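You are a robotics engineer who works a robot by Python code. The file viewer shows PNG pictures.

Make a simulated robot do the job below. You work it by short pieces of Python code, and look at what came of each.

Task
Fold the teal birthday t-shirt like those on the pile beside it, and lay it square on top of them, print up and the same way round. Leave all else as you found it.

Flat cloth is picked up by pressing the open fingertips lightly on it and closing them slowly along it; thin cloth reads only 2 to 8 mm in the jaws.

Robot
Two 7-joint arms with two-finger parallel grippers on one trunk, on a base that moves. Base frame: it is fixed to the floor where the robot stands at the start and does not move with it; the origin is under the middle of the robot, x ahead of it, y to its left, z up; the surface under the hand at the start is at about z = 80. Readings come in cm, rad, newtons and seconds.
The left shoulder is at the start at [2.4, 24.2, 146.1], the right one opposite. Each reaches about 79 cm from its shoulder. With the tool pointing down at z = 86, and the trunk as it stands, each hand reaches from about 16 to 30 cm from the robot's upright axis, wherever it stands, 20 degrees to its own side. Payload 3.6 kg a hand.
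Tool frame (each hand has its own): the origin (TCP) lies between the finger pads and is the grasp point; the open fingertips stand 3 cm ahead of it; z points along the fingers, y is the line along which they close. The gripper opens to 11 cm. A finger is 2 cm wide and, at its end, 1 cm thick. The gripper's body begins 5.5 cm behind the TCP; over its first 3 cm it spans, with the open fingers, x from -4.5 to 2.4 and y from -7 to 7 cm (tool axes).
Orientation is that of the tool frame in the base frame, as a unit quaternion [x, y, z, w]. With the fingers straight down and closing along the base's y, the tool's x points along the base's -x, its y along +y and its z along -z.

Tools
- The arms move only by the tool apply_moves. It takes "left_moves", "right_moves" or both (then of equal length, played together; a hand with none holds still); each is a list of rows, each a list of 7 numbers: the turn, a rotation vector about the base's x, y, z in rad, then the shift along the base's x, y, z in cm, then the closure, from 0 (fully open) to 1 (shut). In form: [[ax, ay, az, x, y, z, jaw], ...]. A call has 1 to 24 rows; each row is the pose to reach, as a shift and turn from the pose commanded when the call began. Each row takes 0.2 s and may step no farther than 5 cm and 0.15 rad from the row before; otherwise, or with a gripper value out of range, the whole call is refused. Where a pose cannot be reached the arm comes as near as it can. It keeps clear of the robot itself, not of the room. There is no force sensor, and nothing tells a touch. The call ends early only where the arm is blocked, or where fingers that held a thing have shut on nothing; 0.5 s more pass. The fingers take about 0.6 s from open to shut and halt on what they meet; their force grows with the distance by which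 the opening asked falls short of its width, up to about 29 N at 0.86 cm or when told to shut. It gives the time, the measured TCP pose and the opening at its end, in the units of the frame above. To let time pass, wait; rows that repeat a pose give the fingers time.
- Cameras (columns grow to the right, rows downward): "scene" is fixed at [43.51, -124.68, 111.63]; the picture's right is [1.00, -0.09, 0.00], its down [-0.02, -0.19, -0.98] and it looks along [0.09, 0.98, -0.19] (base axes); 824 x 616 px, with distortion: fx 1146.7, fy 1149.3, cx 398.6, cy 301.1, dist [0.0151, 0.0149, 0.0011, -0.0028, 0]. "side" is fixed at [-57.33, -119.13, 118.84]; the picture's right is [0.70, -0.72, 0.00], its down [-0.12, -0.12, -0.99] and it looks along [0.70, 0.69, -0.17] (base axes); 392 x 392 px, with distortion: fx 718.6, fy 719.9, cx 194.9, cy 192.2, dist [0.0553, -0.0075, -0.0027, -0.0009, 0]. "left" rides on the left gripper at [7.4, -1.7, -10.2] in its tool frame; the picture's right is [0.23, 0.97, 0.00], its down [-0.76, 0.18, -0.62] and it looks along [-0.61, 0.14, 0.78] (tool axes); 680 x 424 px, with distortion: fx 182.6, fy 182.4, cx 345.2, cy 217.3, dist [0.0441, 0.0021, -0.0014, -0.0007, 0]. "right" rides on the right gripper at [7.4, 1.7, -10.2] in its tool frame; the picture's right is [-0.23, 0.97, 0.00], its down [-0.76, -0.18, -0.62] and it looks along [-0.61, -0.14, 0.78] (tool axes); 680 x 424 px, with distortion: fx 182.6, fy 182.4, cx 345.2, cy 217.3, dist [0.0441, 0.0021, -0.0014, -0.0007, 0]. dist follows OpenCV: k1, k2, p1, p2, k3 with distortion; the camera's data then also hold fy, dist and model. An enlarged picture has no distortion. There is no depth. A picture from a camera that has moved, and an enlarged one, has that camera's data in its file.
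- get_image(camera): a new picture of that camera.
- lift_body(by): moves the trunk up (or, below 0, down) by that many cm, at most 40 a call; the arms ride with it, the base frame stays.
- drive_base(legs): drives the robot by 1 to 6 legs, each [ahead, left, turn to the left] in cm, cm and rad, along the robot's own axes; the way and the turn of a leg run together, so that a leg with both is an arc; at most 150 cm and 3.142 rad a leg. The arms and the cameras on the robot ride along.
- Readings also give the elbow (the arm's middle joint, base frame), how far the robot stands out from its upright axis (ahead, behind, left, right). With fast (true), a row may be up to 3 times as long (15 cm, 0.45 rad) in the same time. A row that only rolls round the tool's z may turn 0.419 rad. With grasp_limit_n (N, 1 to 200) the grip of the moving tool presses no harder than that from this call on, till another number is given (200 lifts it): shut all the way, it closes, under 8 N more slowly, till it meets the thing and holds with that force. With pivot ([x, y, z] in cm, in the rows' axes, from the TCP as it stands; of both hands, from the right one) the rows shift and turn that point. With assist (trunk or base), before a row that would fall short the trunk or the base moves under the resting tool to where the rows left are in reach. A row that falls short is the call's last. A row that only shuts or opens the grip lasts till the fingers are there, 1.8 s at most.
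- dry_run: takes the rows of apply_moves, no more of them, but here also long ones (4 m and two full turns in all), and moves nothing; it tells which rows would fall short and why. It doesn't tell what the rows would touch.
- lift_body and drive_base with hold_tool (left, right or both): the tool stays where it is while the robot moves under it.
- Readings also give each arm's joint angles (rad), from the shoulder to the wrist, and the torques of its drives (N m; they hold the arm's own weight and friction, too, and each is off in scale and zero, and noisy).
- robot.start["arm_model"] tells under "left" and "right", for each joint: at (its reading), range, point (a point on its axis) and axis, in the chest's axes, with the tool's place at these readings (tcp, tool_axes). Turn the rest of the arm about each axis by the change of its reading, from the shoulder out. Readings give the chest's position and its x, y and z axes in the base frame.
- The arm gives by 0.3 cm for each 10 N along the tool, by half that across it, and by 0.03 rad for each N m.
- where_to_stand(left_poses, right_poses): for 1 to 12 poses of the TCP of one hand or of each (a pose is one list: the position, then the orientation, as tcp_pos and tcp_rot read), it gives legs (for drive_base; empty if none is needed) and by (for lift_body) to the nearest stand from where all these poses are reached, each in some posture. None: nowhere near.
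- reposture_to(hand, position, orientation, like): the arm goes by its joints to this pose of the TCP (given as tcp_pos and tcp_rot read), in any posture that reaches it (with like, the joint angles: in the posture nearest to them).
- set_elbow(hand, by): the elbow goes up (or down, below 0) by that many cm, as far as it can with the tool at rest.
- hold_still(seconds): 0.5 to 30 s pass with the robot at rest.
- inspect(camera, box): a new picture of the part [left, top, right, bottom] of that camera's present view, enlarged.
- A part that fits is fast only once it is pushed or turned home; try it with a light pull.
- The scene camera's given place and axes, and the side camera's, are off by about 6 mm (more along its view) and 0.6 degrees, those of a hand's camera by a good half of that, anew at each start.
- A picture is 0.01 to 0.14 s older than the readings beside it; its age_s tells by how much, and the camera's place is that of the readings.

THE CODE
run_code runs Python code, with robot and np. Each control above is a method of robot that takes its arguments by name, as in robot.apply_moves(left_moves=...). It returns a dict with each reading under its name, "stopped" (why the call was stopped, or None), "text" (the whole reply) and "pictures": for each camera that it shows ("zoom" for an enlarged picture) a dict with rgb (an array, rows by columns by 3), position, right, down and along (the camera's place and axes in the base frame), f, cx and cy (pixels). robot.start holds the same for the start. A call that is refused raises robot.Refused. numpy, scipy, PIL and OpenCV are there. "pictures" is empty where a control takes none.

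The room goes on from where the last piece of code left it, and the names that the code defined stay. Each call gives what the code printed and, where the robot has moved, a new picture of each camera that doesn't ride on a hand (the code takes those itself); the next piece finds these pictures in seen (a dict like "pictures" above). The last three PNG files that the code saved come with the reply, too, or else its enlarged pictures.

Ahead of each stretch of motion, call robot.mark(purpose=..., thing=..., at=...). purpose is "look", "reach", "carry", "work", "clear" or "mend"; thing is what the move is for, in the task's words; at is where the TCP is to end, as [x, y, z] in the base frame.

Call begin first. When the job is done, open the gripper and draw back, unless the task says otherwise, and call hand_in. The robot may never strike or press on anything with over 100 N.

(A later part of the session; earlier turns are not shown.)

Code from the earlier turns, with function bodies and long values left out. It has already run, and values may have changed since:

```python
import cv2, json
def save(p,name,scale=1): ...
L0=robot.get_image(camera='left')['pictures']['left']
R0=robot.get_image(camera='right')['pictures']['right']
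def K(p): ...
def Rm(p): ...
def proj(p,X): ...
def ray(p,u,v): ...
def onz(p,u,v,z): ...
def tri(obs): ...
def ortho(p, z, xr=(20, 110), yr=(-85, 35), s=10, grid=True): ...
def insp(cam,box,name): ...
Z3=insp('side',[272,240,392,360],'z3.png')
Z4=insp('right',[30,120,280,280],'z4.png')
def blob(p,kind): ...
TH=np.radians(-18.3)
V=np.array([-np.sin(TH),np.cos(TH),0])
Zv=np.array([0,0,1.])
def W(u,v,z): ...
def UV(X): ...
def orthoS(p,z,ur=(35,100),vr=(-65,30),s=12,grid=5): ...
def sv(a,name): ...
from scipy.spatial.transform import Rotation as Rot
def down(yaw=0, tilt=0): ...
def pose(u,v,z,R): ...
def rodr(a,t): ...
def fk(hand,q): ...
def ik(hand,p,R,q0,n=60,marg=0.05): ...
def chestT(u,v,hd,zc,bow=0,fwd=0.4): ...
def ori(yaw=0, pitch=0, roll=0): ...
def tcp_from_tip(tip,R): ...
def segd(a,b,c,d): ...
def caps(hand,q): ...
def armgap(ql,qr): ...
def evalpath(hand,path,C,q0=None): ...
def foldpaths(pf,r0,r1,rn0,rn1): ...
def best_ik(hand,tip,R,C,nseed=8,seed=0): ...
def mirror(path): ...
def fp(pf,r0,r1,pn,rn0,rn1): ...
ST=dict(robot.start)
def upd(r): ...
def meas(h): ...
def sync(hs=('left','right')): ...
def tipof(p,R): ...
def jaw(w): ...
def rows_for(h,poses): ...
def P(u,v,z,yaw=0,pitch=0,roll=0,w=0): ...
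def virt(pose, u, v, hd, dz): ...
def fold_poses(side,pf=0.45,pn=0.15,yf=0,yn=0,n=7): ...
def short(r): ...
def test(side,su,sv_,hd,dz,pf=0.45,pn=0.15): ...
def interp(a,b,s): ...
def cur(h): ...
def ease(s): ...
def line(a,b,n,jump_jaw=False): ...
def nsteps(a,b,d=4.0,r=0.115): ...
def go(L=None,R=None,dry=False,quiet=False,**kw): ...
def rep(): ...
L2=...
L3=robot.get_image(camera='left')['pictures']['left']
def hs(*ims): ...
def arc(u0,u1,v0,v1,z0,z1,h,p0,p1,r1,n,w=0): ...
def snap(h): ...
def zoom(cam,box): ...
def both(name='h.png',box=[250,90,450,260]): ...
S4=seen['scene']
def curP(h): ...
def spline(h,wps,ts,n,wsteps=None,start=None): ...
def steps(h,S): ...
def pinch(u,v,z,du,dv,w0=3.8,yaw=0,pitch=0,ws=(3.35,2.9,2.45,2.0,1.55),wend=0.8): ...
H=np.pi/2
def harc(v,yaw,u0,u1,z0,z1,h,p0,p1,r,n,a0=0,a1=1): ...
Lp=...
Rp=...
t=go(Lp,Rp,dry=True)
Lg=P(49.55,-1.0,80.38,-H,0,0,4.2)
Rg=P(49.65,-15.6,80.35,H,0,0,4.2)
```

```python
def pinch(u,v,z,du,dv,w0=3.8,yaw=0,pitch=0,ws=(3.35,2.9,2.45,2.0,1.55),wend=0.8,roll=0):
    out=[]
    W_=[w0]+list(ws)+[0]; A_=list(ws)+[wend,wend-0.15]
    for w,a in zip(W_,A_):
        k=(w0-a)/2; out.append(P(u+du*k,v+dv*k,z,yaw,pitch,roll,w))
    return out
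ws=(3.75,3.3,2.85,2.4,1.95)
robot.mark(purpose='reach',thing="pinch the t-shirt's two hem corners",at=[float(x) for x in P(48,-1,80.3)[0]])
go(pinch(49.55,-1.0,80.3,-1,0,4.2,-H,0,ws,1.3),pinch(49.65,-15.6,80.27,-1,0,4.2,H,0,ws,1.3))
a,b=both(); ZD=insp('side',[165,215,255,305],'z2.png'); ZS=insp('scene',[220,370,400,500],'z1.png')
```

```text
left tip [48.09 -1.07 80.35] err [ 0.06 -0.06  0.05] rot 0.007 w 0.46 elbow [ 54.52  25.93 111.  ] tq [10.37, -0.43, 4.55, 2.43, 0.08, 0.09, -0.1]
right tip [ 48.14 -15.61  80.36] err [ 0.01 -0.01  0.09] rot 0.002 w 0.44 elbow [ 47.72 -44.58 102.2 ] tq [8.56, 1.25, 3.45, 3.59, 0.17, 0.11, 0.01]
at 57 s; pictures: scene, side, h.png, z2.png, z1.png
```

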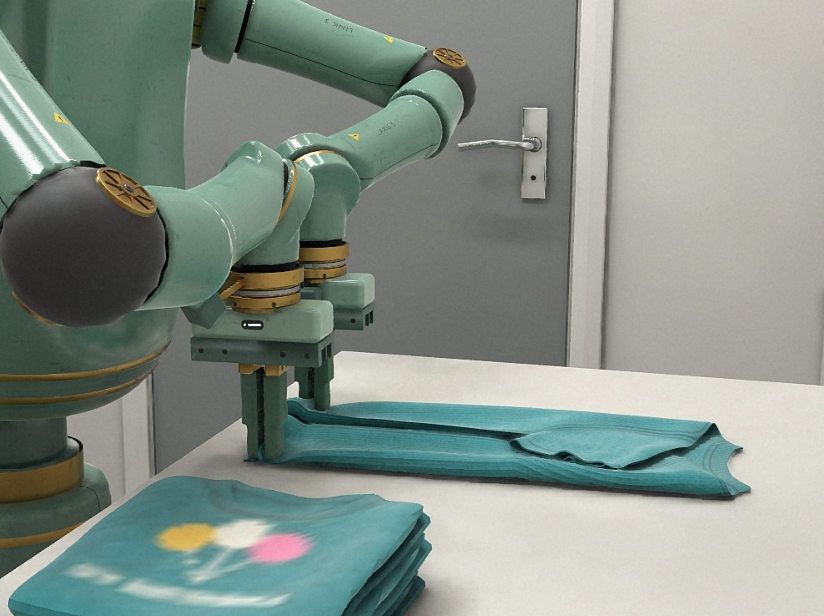

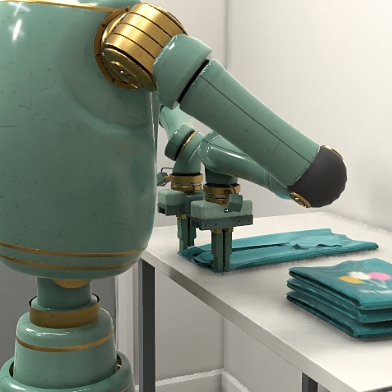

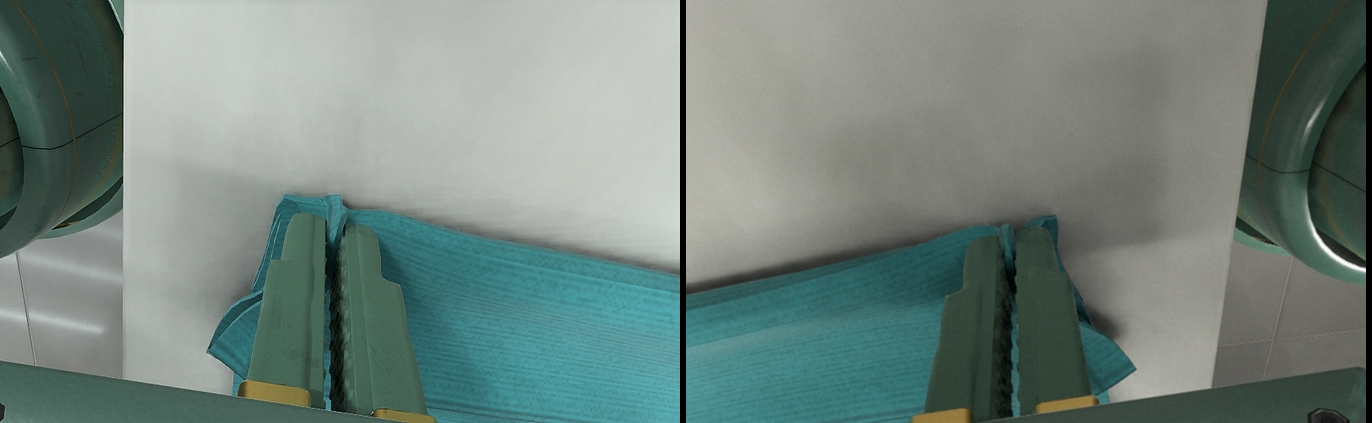

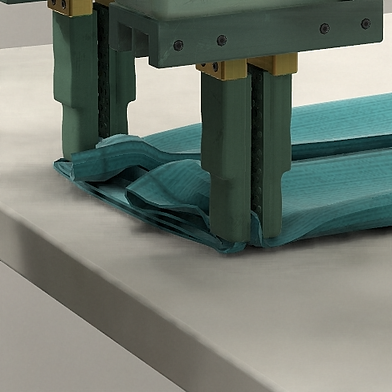

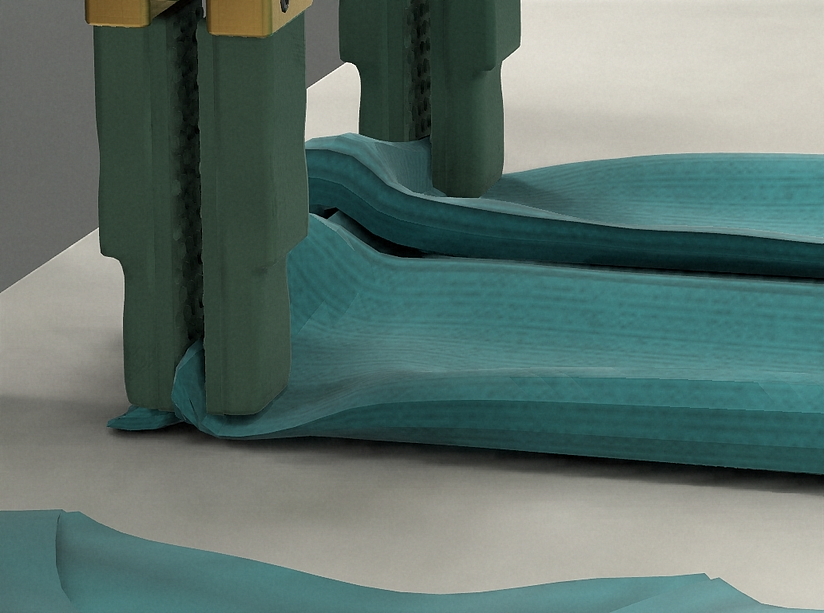

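```python
print(UV(onz(seen['scene'],750,490,80.4)),UV(onz(S4,793,494,80.4)))
La=harc(-1.0,-H,48.0,80.8,80.3,83.4,13,0,-0.1,-0.22,10,0,0.55)
Ra=harc(-15.6,H,48.1,80.8,80.3,83.4,13,0,-0.1,0.22,10,0,0.55)
t=go(La,Ra,dry=True); print(t,steps('left',La))
if 'every' in t:
    robot.mark(purpose='work',thing="fold the t-shirt in half, hem to collar",at=[float(x) for x in P(80.8,-1,83.4)[0]])
    go(La,Ra)
    L11=snap('left');R11=snap('right'); sv(hs(L11['rgb'],R11['rgb']),'h.png')
    ZS=insp('scene',[340,220,800,560],'z1.png'); ZD=insp('side',[220,140,392,312],'z2.png')
```

```text
[ 87.63 -15.7   80.4 ] [ 90.8  -15.83  80.4 ]
every row is in reach (np.float64(3.44), 0.046)
left tip [66.99 -1.   94.93] err [ 0.02  0.01 -0.01] rot 0.007 w 0.4 elbow [ 54.83  29.4  119.19] tq [16.05, 0.97, 7.31, 0.2, 0.06, 0.17, -0.06]
right tip [ 66.98 -15.6   94.85] err [-0.02  0.01 -0.09] rot 0.004 w 0.43 elbow [ 53.02 -44.41 110.89] tq [14.33, 1.15, 6.51, 2.54, 0.07, 0.13, 0.09]
at 59 s; pictures: scene, side, h.png, z1.png, z2.png
```

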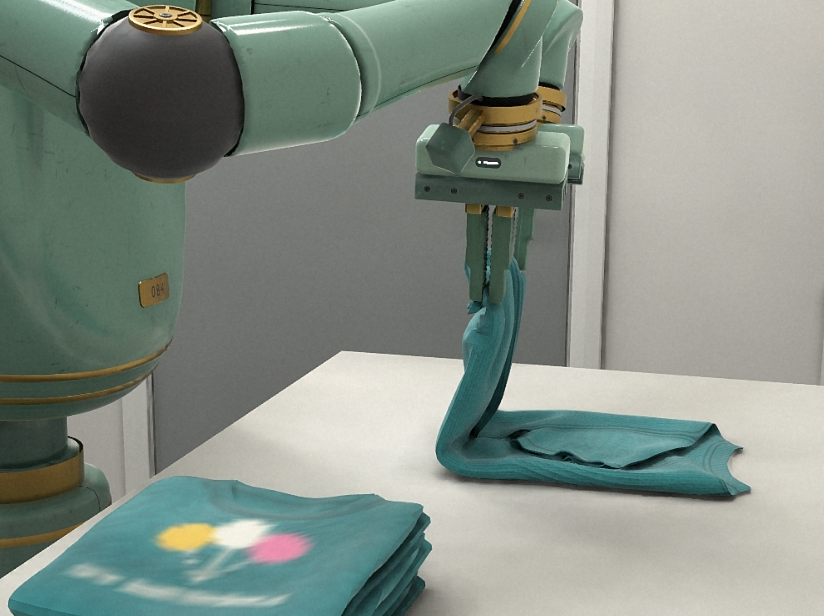

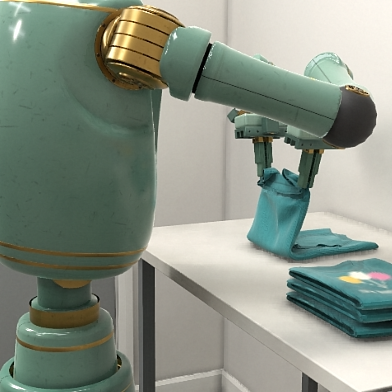

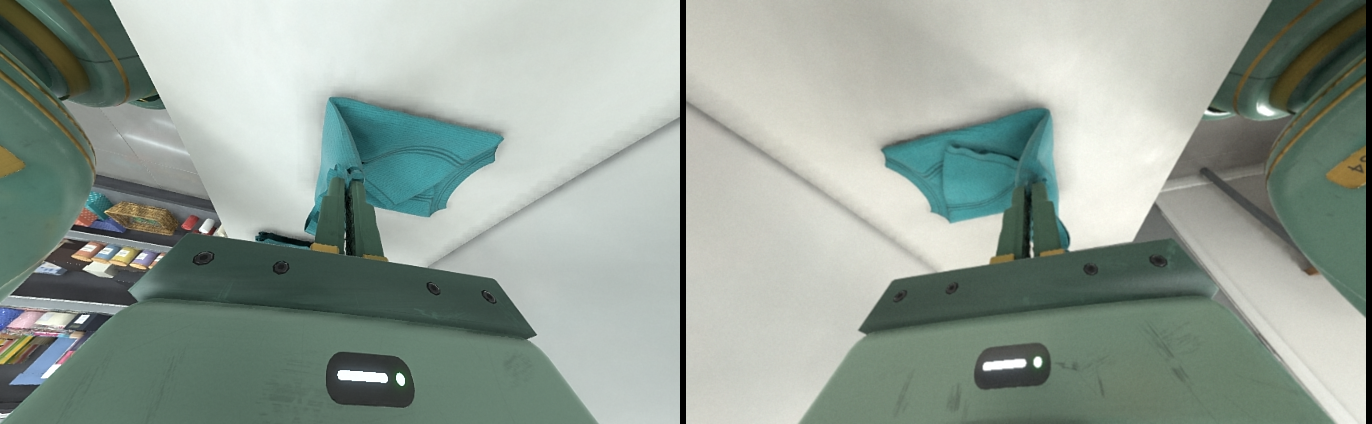

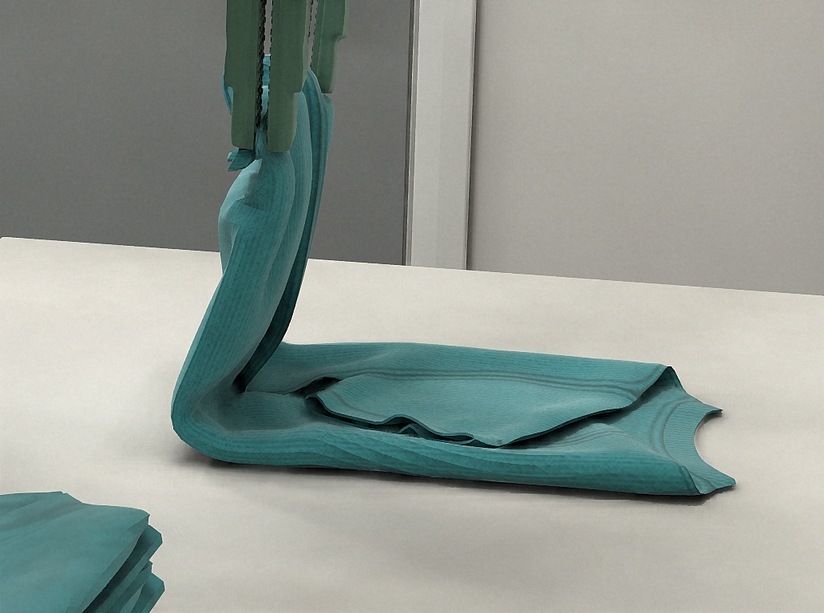

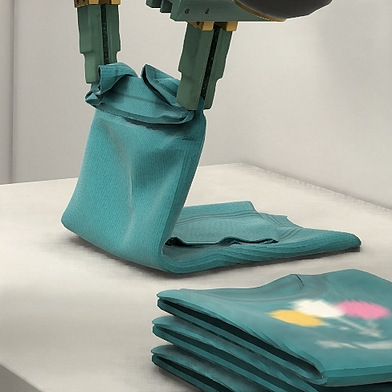

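```python
La=spline('left',[(74,-1,93.0,-H,-0.08,-0.25,0),(79.3,-1,88.3,-H,-0.1,-0.28,0),(81.2,-1,83.5,-H,-0.12,-0.3,0)],[1,2,2.8],9)
Ra=spline('right',[(74,-15.6,93.0,H,-0.08,0.25,0),(79.3,-15.6,88.3,H,-0.1,0.28,0),(81.2,-15.6,83.5,H,-0.12,0.3,0)],[1,2,2.8],9)
t=go(La,Ra,dry=True); print(t,steps('left',La))
if 'every' in t:
    go(La,Ra)
    L12=snap('left');R12=snap('right'); sv(hs(L12['rgb'],R12['rgb']),'h.png')
    ZS=insp('scene',[420,330,780,540],'z1.png')
    sv(hs(orthoS(L12,81,ur=(60,92),vr=(-20,6),s=20,grid=2),orthoS(R12,81,ur=(60,92),vr=(-22,4),s=20,grid=2)),'a.png')
```

```text
left hand would fall short: row 9 (row 9: the arm is stretched; short by 0.6 cm and 0.0 rad; the last pose is in reach with the trunk moved by -10.0 cm; with assist the robot looks for a place from which the rows are in reach)
right hand would fall short: row 9 (row 9: the arm is stretched; short by 1.1 cm and 0.0 rad; the last pose is in reach with the trunk moved by -10.0 cm; with assist the robot looks for a place from which the rows are in reach) (np.float64(2.93), 0.014)
at 59 s; pictures: scene, side
```

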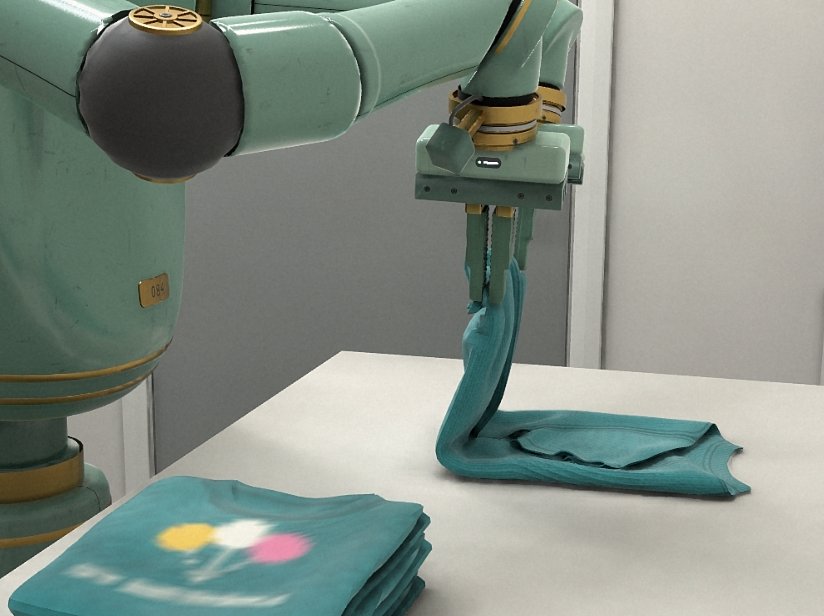

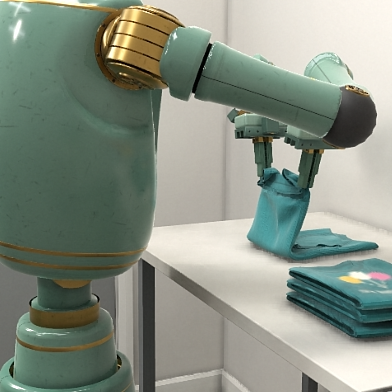

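```python
La=spline('left',[(74,-1,93.0,-H,-0.055,-0.24,0),(79.3,-1,88.3,-H,-0.05,-0.25,0),(81.2,-1,83.5,-H,-0.04,-0.25,0)],[1,2,2.8],9)
Ra=spline('right',[(74,-15.6,93.0,H,-0.055,0.24,0),(79.3,-15.6,88.3,H,-0.05,0.25,0),(81.2,-15.6,83.5,H,-0.04,0.25,0)],[1,2,2.8],9)
t=go(La,Ra,dry=True); print(t,steps('left',La))
if 'every' in t:
    go(La,Ra)
    L12=snap('left');R12=snap('right'); sv(hs(L12['rgb'],R12['rgb']),'h.png')
    ZS=insp('scene',[420,330,780,540],'z1.png')
    sv(hs(orthoS(L12,81,ur=(60,92),vr=(-20,6),s=20,grid=2),orthoS(R12,81,ur=(60,92),vr=(-22,4),s=20,grid=2)),'a.png')
```

```text
every row is in reach (np.float64(2.9), 0.006)
left tip [81.16 -1.03 83.41] err [-0.03 -0.02 -0.09] rot 0.007 w 0.4 elbow [ 56.38  15.82 111.79] tq [18.85, -0.02, 4.47, 0.61, 0.04, 0.19, -0.17]
right tip [ 81.19 -15.69  83.4 ] err [-0.01 -0.08 -0.09] rot 0.004 w 0.43 elbow [ 55.28 -30.81 109.83] tq [18.19, -0.43, 2.91, 3.77, 0.2, 0.03, 0.01]
at 62 s; pictures: scene, side, h.png, z1.png, a.png
```

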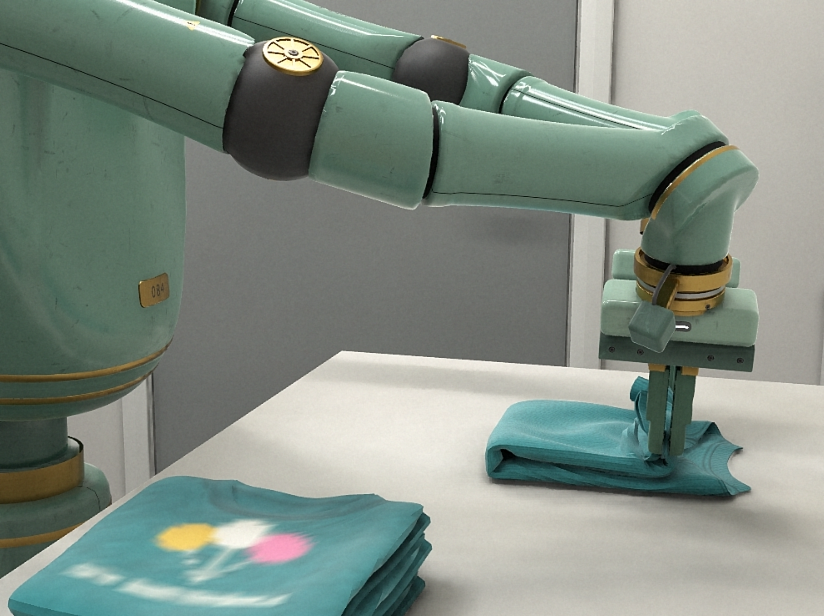

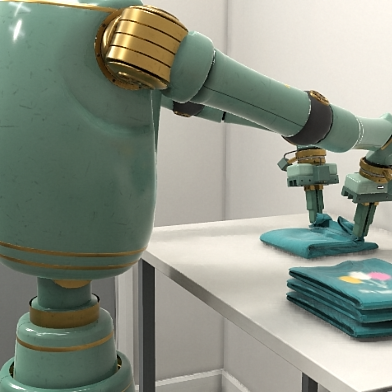

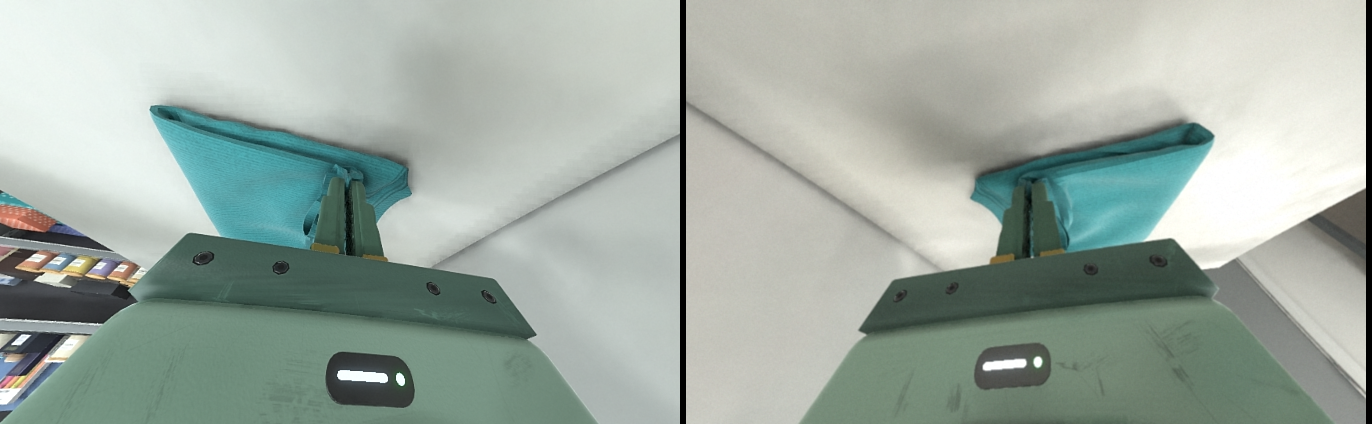

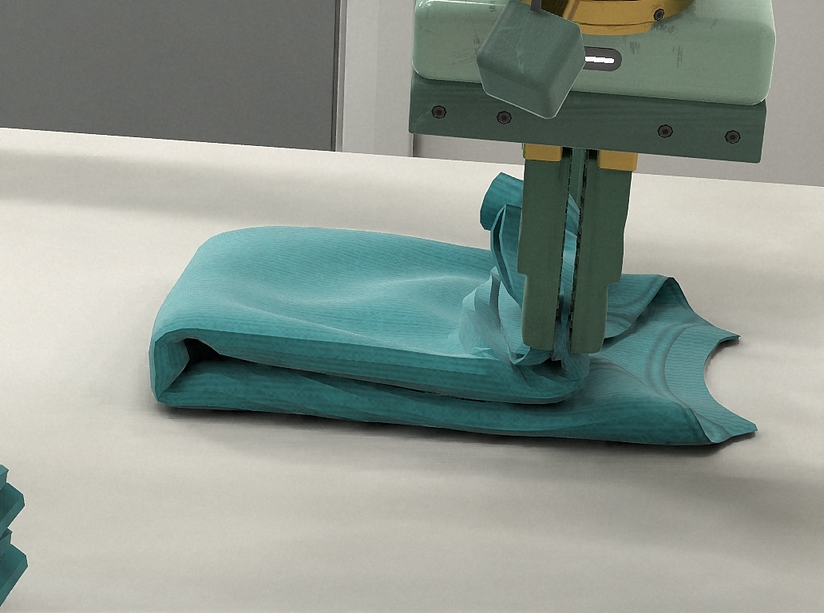

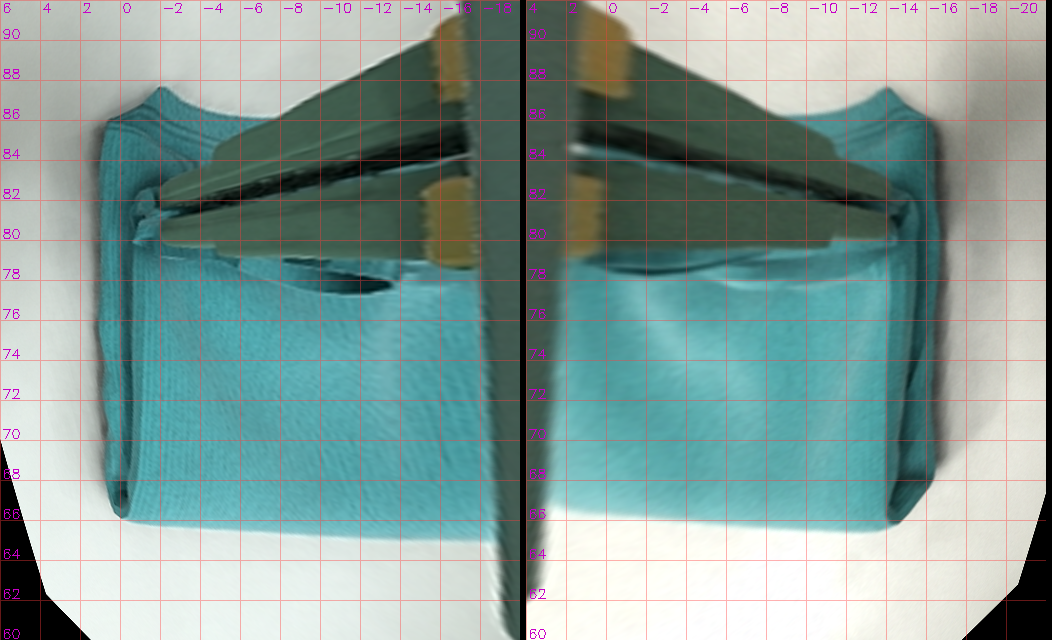

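```python
S12=seen['scene']
def show(t): return UV(t[0]),t[1]
print('fold R',show(tri([(ZS,150,350),(R12,1213-686,135)])))
print('collar R',show(tri([(ZS,757,431),(R12,971-686,196)])))
print('fold L',show(tri([(L12,150,109),(seen['side'],261,236)])), [UV(onz(L12,150,109,z)) for z in (81.5,82,82.5)])
# pile
print('pile collar near',show(tri([(L2,422/1.5,150/1.5),(Z4,530,208),(L3,319/1.5,285/1.5)])))
print('pile fold near',show(tri([(L2,187/1.5,43/1.5),(Z4,75,112),(Z3,297,195)])))
sv(hs(cv2.resize(L2['rgb'][10:180,110:300],None,fx=4,fy=4,interpolation=cv2.INTER_CUBIC),cv2.resize(L3['rgb'][100:270,100:260],None,fx=4,fy=4,interpolation=cv2.INTER_CUBIC)),'a.png')
```

```text
fold R (array([ 66.69, -15.28,  81.64]), array([0.07, 0.07]))
collar R (array([ 88.01, -13.21,  79.65]), array([0.14, 0.14]))
fold L (array([67.45,  0.61, 81.96]), array([0.25, 0.25])) [array([66.7 ,  0.37, 81.5 ]), array([67.22,  0.72, 82.  ]), array([67.74,  1.07, 82.5 ])]
pile collar near (array([ 51.35, -33.77,  86.46]), array([0.49, 0.41, 0.17]))
pile fold near (array([ 48.51, -55.19,  86.14]), array([0.36, 0.25, 0.52]))
at 62 s; pictures: a.png
```

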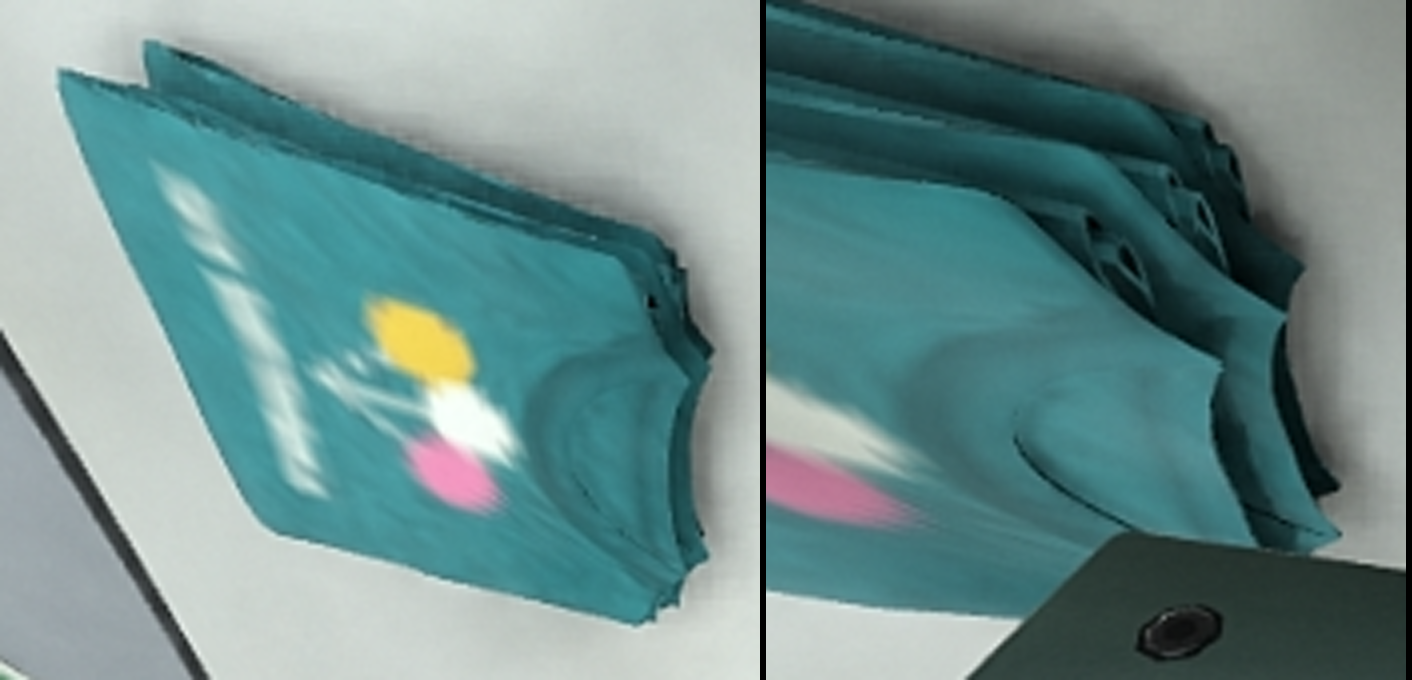

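```python
def sym(rows,cL=-8.3):
    # rows: (u, half spacing, z, pitch, outward lean, width)
    return [P(u,cL+d,z,-H,p,-r,w) for u,d,z,p,r,w in rows],[P(u,cL-d,z,H,p,r,w) for u,d,z,p,r,w in rows]
Lp,Rp=sym([(81.4,7.3,83.8,-0.02,.25,1.8),(81.8,7.4,84.7,0.01,.25,3.0),(82.3,7.7,86.2,0.05,.25,3.4),(82.4,8.0,88.2,0.08,.25,3.4),(81.6,8.0,90.2,0.1,.25,3.4),(79.6,7.6,91.2,0.1,.25,2.6),(77,6.9,90.8,0.08,.25,1.5),(75,6,89,0.05,.25,0),(74.2,5.4,86.8,0.03,.25,0)])
Lb,Rb=sym([(74.5,5.2,84,0.03,.25,0),(78,5.2,83,0.05,.25,0),(83,5.2,82.5,0.15,.25,0),(87.5,5.2,82.3,0.32,.25,0),(88.5,5.2,85,0.35,.25,0)])
t=go(Lp+Lb,Rp+Rb,dry=True); print(t,steps('left',Lp))
if 'every' in t:
    robot.mark(purpose='clear',thing="the t-shirt's hem",at=[float(x) for x in Lp[-1][0]])
    go(Lp,Rp)
    L13=snap('left');R13=snap('right'); sv(hs(L13['rgb'],R13['rgb']),'h.png')
    ZS=insp('scene',[460,330,780,540],'z1.png'); ZD=insp('side',[250,170,392,290],'z2.png')
```

```text
every row is in reach (np.float64(2.77), 0.04)
left tip [74.21 -2.95 86.72] err [ 0.   -0.02 -0.09] rot 0.011 w 0.0 elbow [ 55.72  24.84 113.69] tq [16.78, -0.69, 7.52, 0.43, 0.11, 0.27, -0.09]
right tip [ 74.21 -13.76  86.73] err [-0.   -0.05 -0.07] rot 0.004 w 0.0 elbow [ 52.87 -39.5  106.61] tq [16.01, -0.71, 5.61, 3.64, 0.16, 0.24, -0.06]
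at 64 s; pictures: scene, side, h.png, z1.png, z2.png
```

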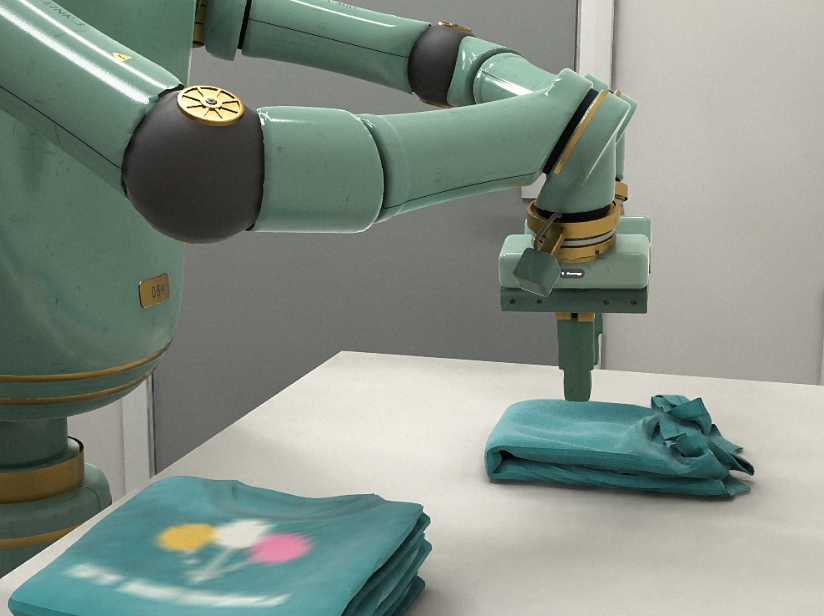

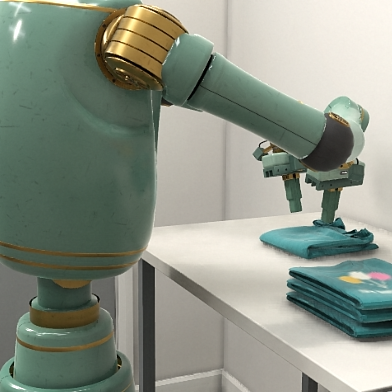

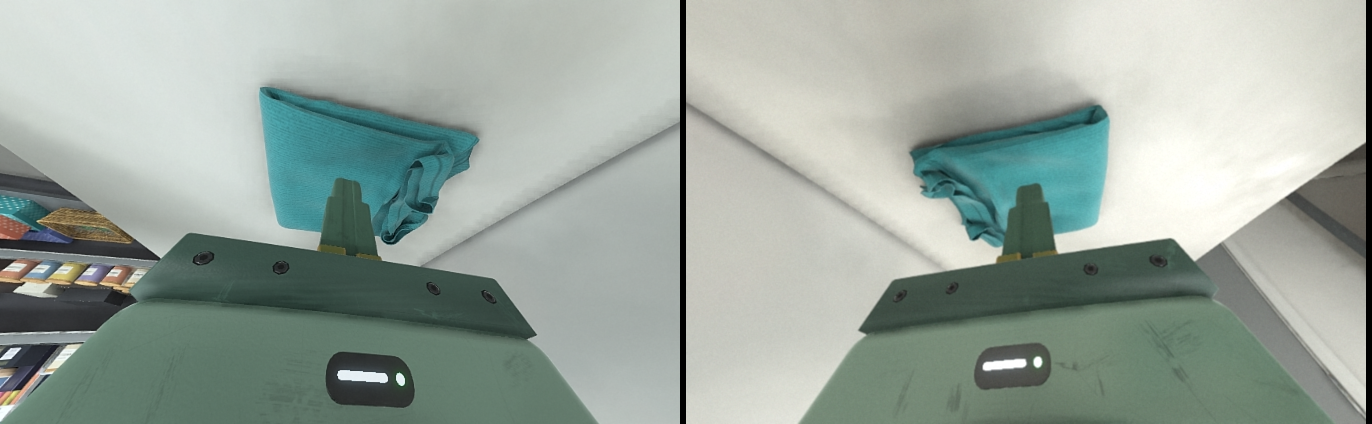

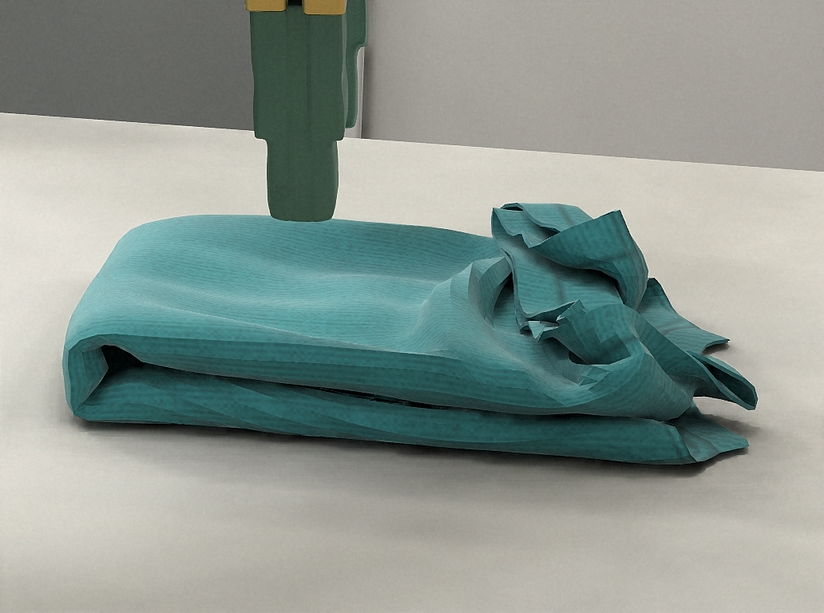

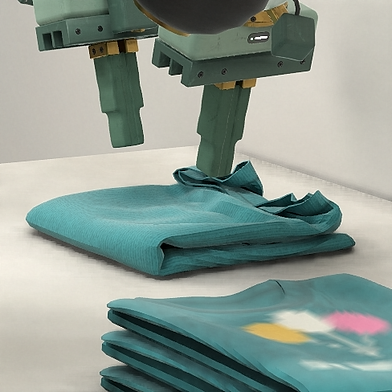

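```python
a=zoom('left',[350,110,500,260]); b=zoom('right',[200,110,350,260]); sv(hs(a['rgb'],b['rgb']),'h.png')
sv(hs(orthoS(L13,83,ur=(62,92),vr=(-20,6),s=22,grid=2),orthoS(R13,83,ur=(62,92),vr=(-22,4),s=22,grid=2)),'a.png')
ZS=insp('scene',[620,380,770,510],'z1.png')
```

```text
at 64 s; pictures: h.png, a.png, z1.png
```

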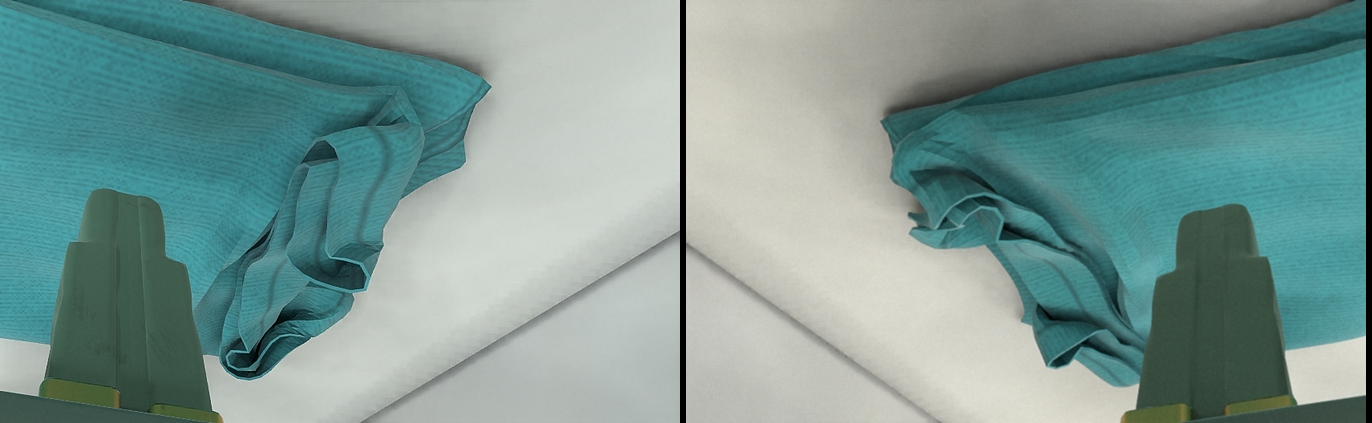

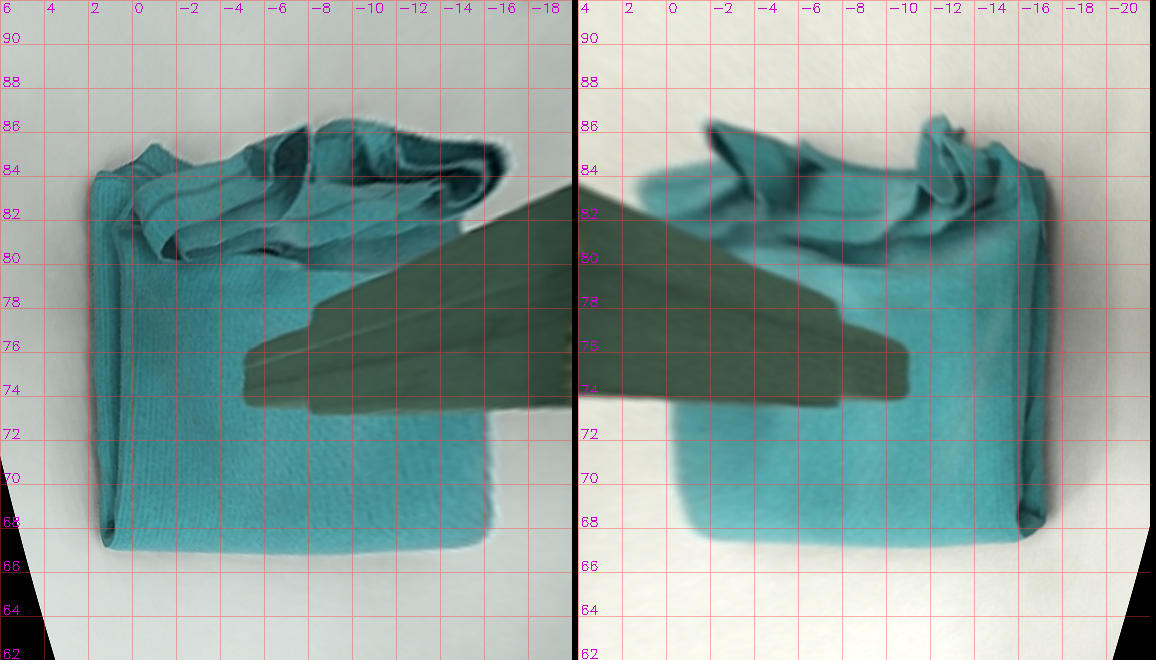

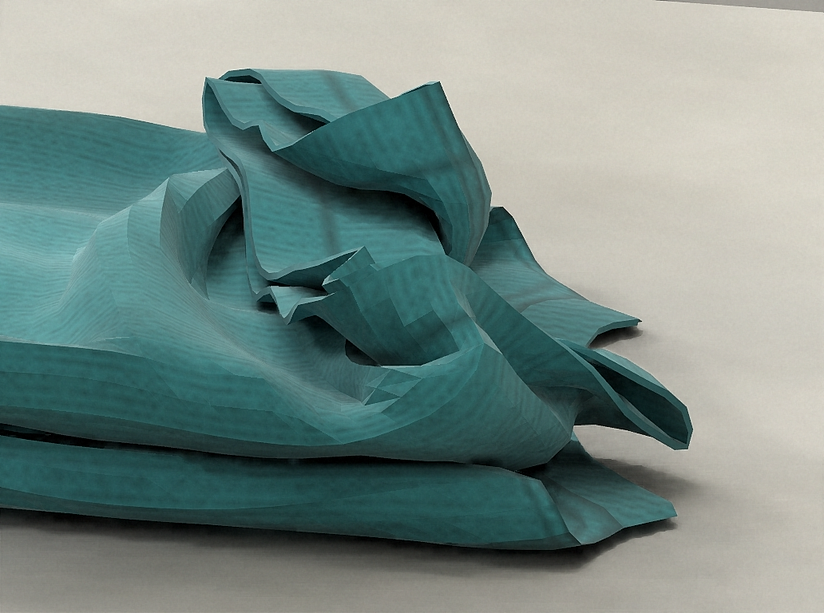

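```python
Lb,Rb=sym([(74.4,5.2,85.0,0.03,.25,0),(75.3,5.1,83.6,0.04,.25,0),(76.8,5.0,83.0,0.06,.25,0),(78.3,5.0,82.8,0.08,.25,0),(79.8,5.0,82.65,0.1,.25,0),(81.2,5.0,82.5,0.13,.25,0),(82.6,5.0,82.4,0.17,.25,0),(84,5.0,82.3,0.21,.25,0),(85.4,5.0,82.25,0.26,.25,0),(86.8,5.0,82.25,0.31,.25,0),(88.2,5.0,82.5,0.36,.25,0),(89.2,5.2,83.8,0.39,.25,0),(89,5.6,86,0.38,.25,0),(87.3,6,88.3,0.33,.25,0),(84.5,6.3,89.6,0.28,.25,0)])
t=go(Lb,Rb,dry=True); print(t,steps('left',Lb))
if 'every' in t:
    robot.mark(purpose='work',thing="smooth the t-shirt's hem flat",at=[float(x) for x in Lb[10][0]])
    go(Lb,Rb)
    L14=snap('left');R14=snap('right')
    ZS=insp('scene',[460,330,780,540],'z1.png'); ZD=insp('side',[250,170,392,290],'z2.png')
    sv(hs(orthoS(L14,82.5,ur=(62,92),vr=(-20,6),s=22,grid=2),orthoS(R14,82.5,ur=(62,92),vr=(-22,4),s=22,grid=2)),'a.png')
```

```text
every row is in reach (np.float64(2.99), 0.05)
left tip [84.53 -2.04 89.58] err [ 0.02 -0.02 -0.02] rot 0.007 w 0.0 elbow [ 56.59  21.88 114.8 ] tq [18.46, -0.51, 6.55, 0.42, -0.11, 0.41, -0.14]
right tip [ 84.52 -14.66  89.5 ] err [ 0.03 -0.05 -0.09] rot 0.005 w 0.0 elbow [ 54.59 -36.06 108.78] tq [17.89, -0.95, 4.95, 3.28, 0.1, 0.27, -0.03]
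at 68 s; pictures: scene, side, z1.png, z2.png, a.png
```

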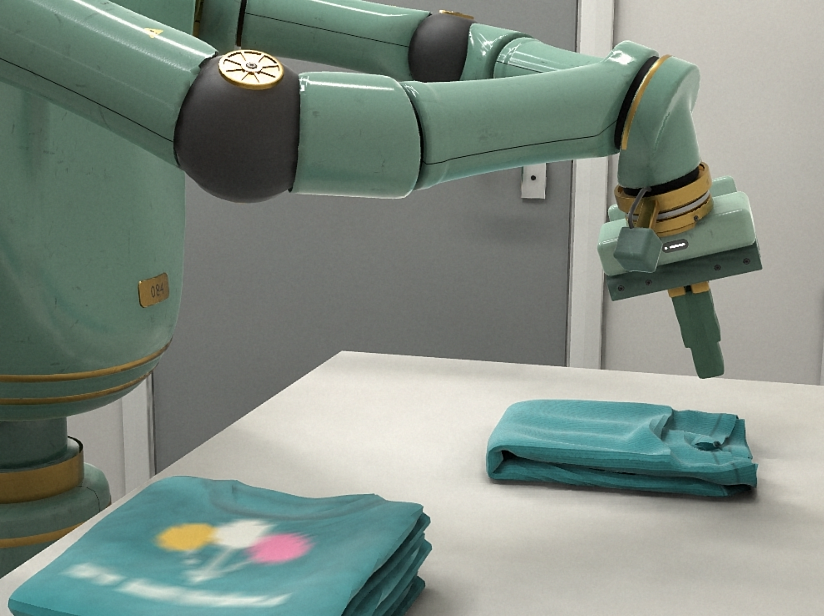

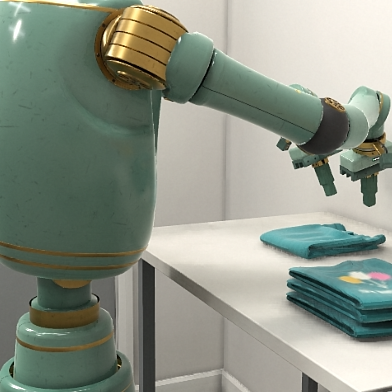

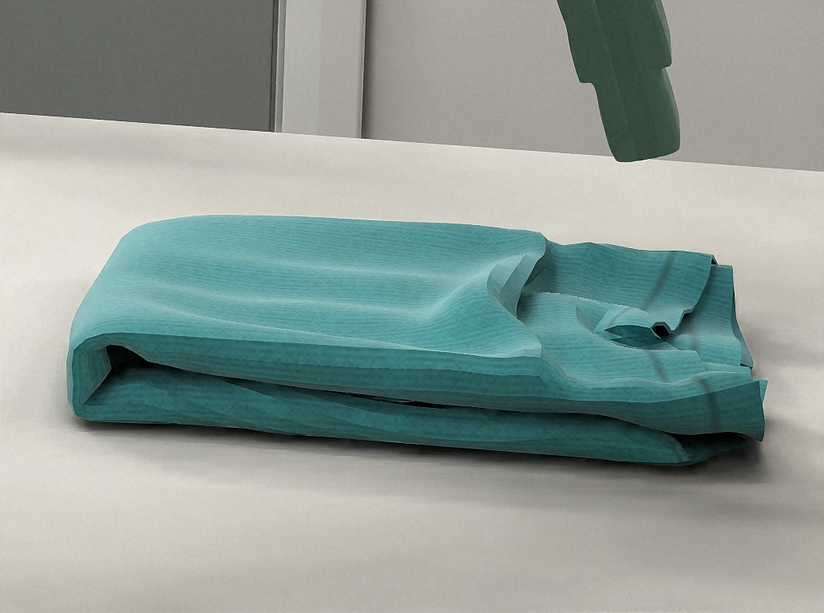

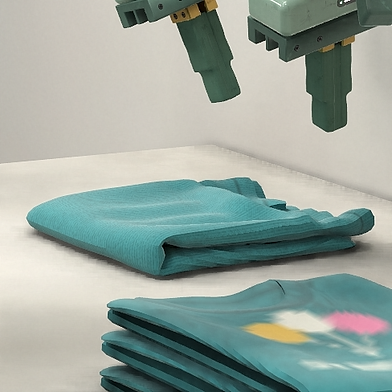

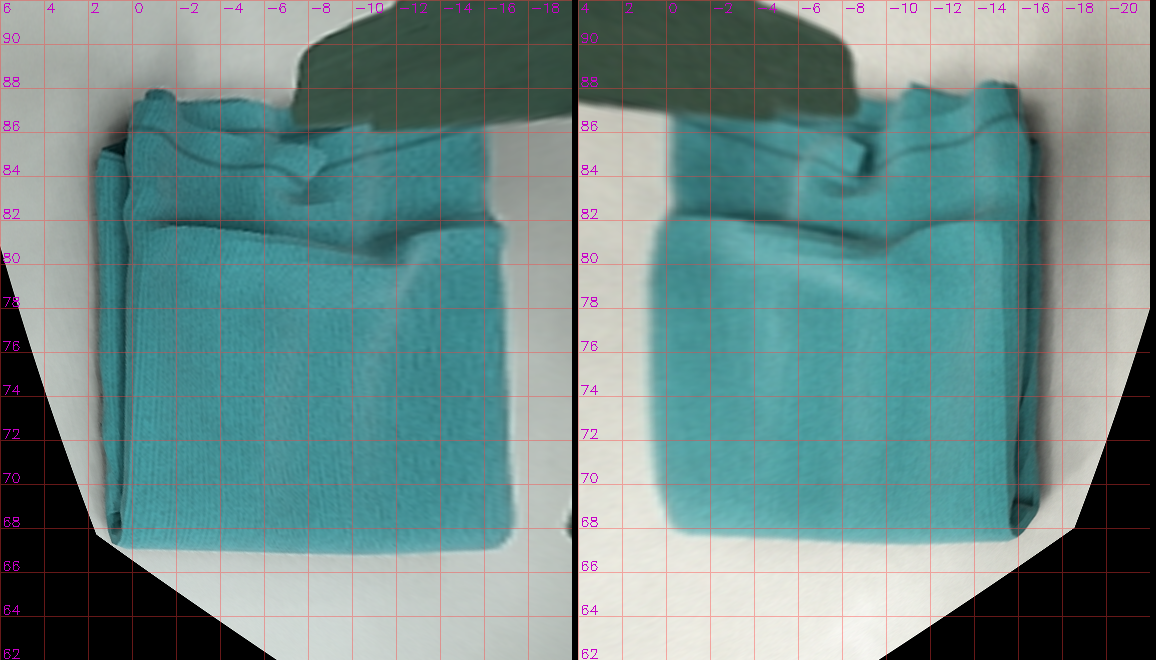

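```python
print('leg feet',UV(onz(R0,249,80,0)),UV(onz(R0,229,72,0)),UV(onz(R0,420,113,0)),UV(onz(L0,350,128,0)))
def pk(u,v,z,psi,pitch,d=6.5,lean=0,w=0):
    out=[]
    Rz=Rot.from_rotvec(psi*Zv)
    for s in (1,-1):
        R=Rz*ori(-s*H,pitch,-s*lean); tip=W(u,v,z)+s*d*Rz.apply(V)
        out.append((tcp_from_tip(tip,R),R,jaw(w)))
    return out
def chest_now():
    return np.array(ST['chest position']),Rot.from_matrix(np.array(ST['chest axes']).T)
print(ST['chest axes'],ST['chest position'],ST['robot x, y, heading'])
def chest_at(u,v,hd,zc,bow):
    Rz=Rot.from_rotvec((TH+hd)*Zv)
    return W(u,v,zc)+Rz.apply([0.2+36.3*np.sin(bow),0,0]),Rz*Rot.from_rotvec([0,bow,0])
pc,Rc=chest_now()
if Rc.as_matrix()[2,0]>0: Rc=Rc.inv()
print(pc,Rc.as_matrix(),chest_at(19.7,-8.32,-0.005,121.17,0.126)[0],chest_at(19.7,-8.32,-0.005,121.17,0.126)[1].as_matrix())
```

```text
leg feet [ 44.22 -64.14   0.  ] [ 42.44 -72.31   0.  ] [49.19 20.58  0.  ] [46.71 20.86  0.  ]
[[0.9391, -0.3197, -0.1258], [0.3222, 0.9467, 0.0001], [0.1191, -0.0406, 0.9921]] [20.55, -15.16, 121.22] [16.08, -14.07, -0.324]
[ 20.55 -15.16 121.22] [[ 0.94  0.32  0.12]
 [-0.32  0.95 -0.04]
 [-0.13  0.    0.99]] [ 20.6  -15.6  121.17] [[ 0.94  0.32  0.12]
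 [-0.32  0.95 -0.04]
 [-0.13 -0.    0.99]]
at 68 s; pictures: none, as the robot has not moved
```

```python
def vmap(pose,C):
    pc,Rc=chest_now(); 
    if Rc.as_matrix()[2,0]>0: Rc=Rc.inv()
    T=Rc*C[1].inv(); p,R,j=pose; return (T.apply(p-C[0])+pc,T*R,j)
PSI=-H-0.03
def laytest(stand,p_end=-0.6,lean=0.15,d=6.5,zh=103.5):
    C=chest_at(*stand); C0=chest_at(19.7,-8.3,0,stand[3],stand[4])
    seq=[pk(68.3,-8.3,90,0,0.38,d,0.05),pk(68.3,-8.3,80.8,0,0.38,d,0)]
    seq+=[[vmap(q,C0) for q in pk(68,-8.3,zh,0,0.05,d,lean)]]
    more=[pk(57,-29,zh,(PSI+stand[2])/2,0,d,lean),pk(57,-31,zh,PSI,0,d,lean),pk(57,-38,zh-0.5,PSI,p_end*0.2,d,lean),pk(57,-44,100,PSI,p_end*0.45,d,lean),pk(57,-49,95,PSI,p_end*0.75,d,lean),pk(57,-53.5,88,PSI,p_end,d,lean),pk(57,-56.5,93,PSI,p_end*0.9,d,lean)]
    seq+=[[vmap(q,C) for q in m] for m in more]
    try: return short(robot.dry_run(left_moves=rows_for('left',[s[0] for s in seq]),right_moves=rows_for('right',[s[1] for s in seq])))
    except robot.Refused as e: return str(e)
for zc,bow in ((121.2,0.126),(130,0.01)):
  for u,v,hd in [(20,-30,-0.7),(20,-38,-0.5),(20,-38,-0.7),(20,-38,-0.9),(20,-46,-0.3),(20,-46,-0.6),(20,-30,-1.0),(22,-24,-0.9)]:
    print(zc,(u,v,hd),laytest((u,v,hd,zc,bow)))
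```

```text
121.2 (20, -30, -0.7) right 5, 6: the arm would meet the robot's body; short by 0.
121.2 (20, -38, -0.5) left 9: the arm would meet the other arm; short by 7.2 c | right 5, 6, 7, 8, 9: joint 2 at its end (1 is at the shoulder
121.2 (20, -38, -0.7) right 4, 5, 6, 7, 8, 9: joint 2 at its end (1 is at the shoulder
121.2 (20, -38, -0.9) left 4, 5: joint 4 at its end (1 is at the shoulder | right 4, 5, 6, 7: the arm would meet the robot's body; short by 14
121.2 (20, -46, -0.3) left 9: the arm would meet the other arm; short by 3.3 c | right 4, 5, 6, 7, 8, 9: joint 2 at its end (1 is at the shoulder
121.2 (20, -46, -0.6) right 4, 5, 6, 7, 8, 9, 10: joint 2 at its end (1 is at the shoulder
121.2 (20, -30, -1.0) left 4, 5: joint 4 at its end (1 is at the shoulder | right 4, 5, 6: the arm would meet the robot's body; short by 8.
121.2 (22, -24, -0.9) right 4, 5, 6: the arm would meet the robot's body; short by 2.
130 (20, -30, -0.7) left 9, 10: the arm is stretched; short by 4.4 cm and 0.07 r
130 (20, -38, -0.5) left 9, 10: the arm is stretched; short by 2.4 cm and 0.035  | right 5: joint 2 at its end (1 is at the shoulder
130 (20, -38, -0.7) right 4, 5, 6: joint 2 at its end (1 is at the shoulder
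130 (20, -38, -0.9) right 4, 5, 6: joint 2 at its end (1 is at the shoulder
130 (20, -46, -0.3) left 9: joint 2 at its end (1 is at the shoulder | right 5: joint 2 at its end (1 is at the shoulder
130 (20, -46, -0.6) right 4, 5, 6: joint 2 at its end (1 is at the shoulder
130 (20, -30, -1.0) right 4, 5, 6: joint 2 at its end (1 is at the shoulder
130 (22, -24, -0.9) left 9, 10: the arm is stretched; short by 4.1 cm and 0.07 r | right 5: the arm would meet the robot's body; short by 0.
at 68 s; pictures: scene, side
```

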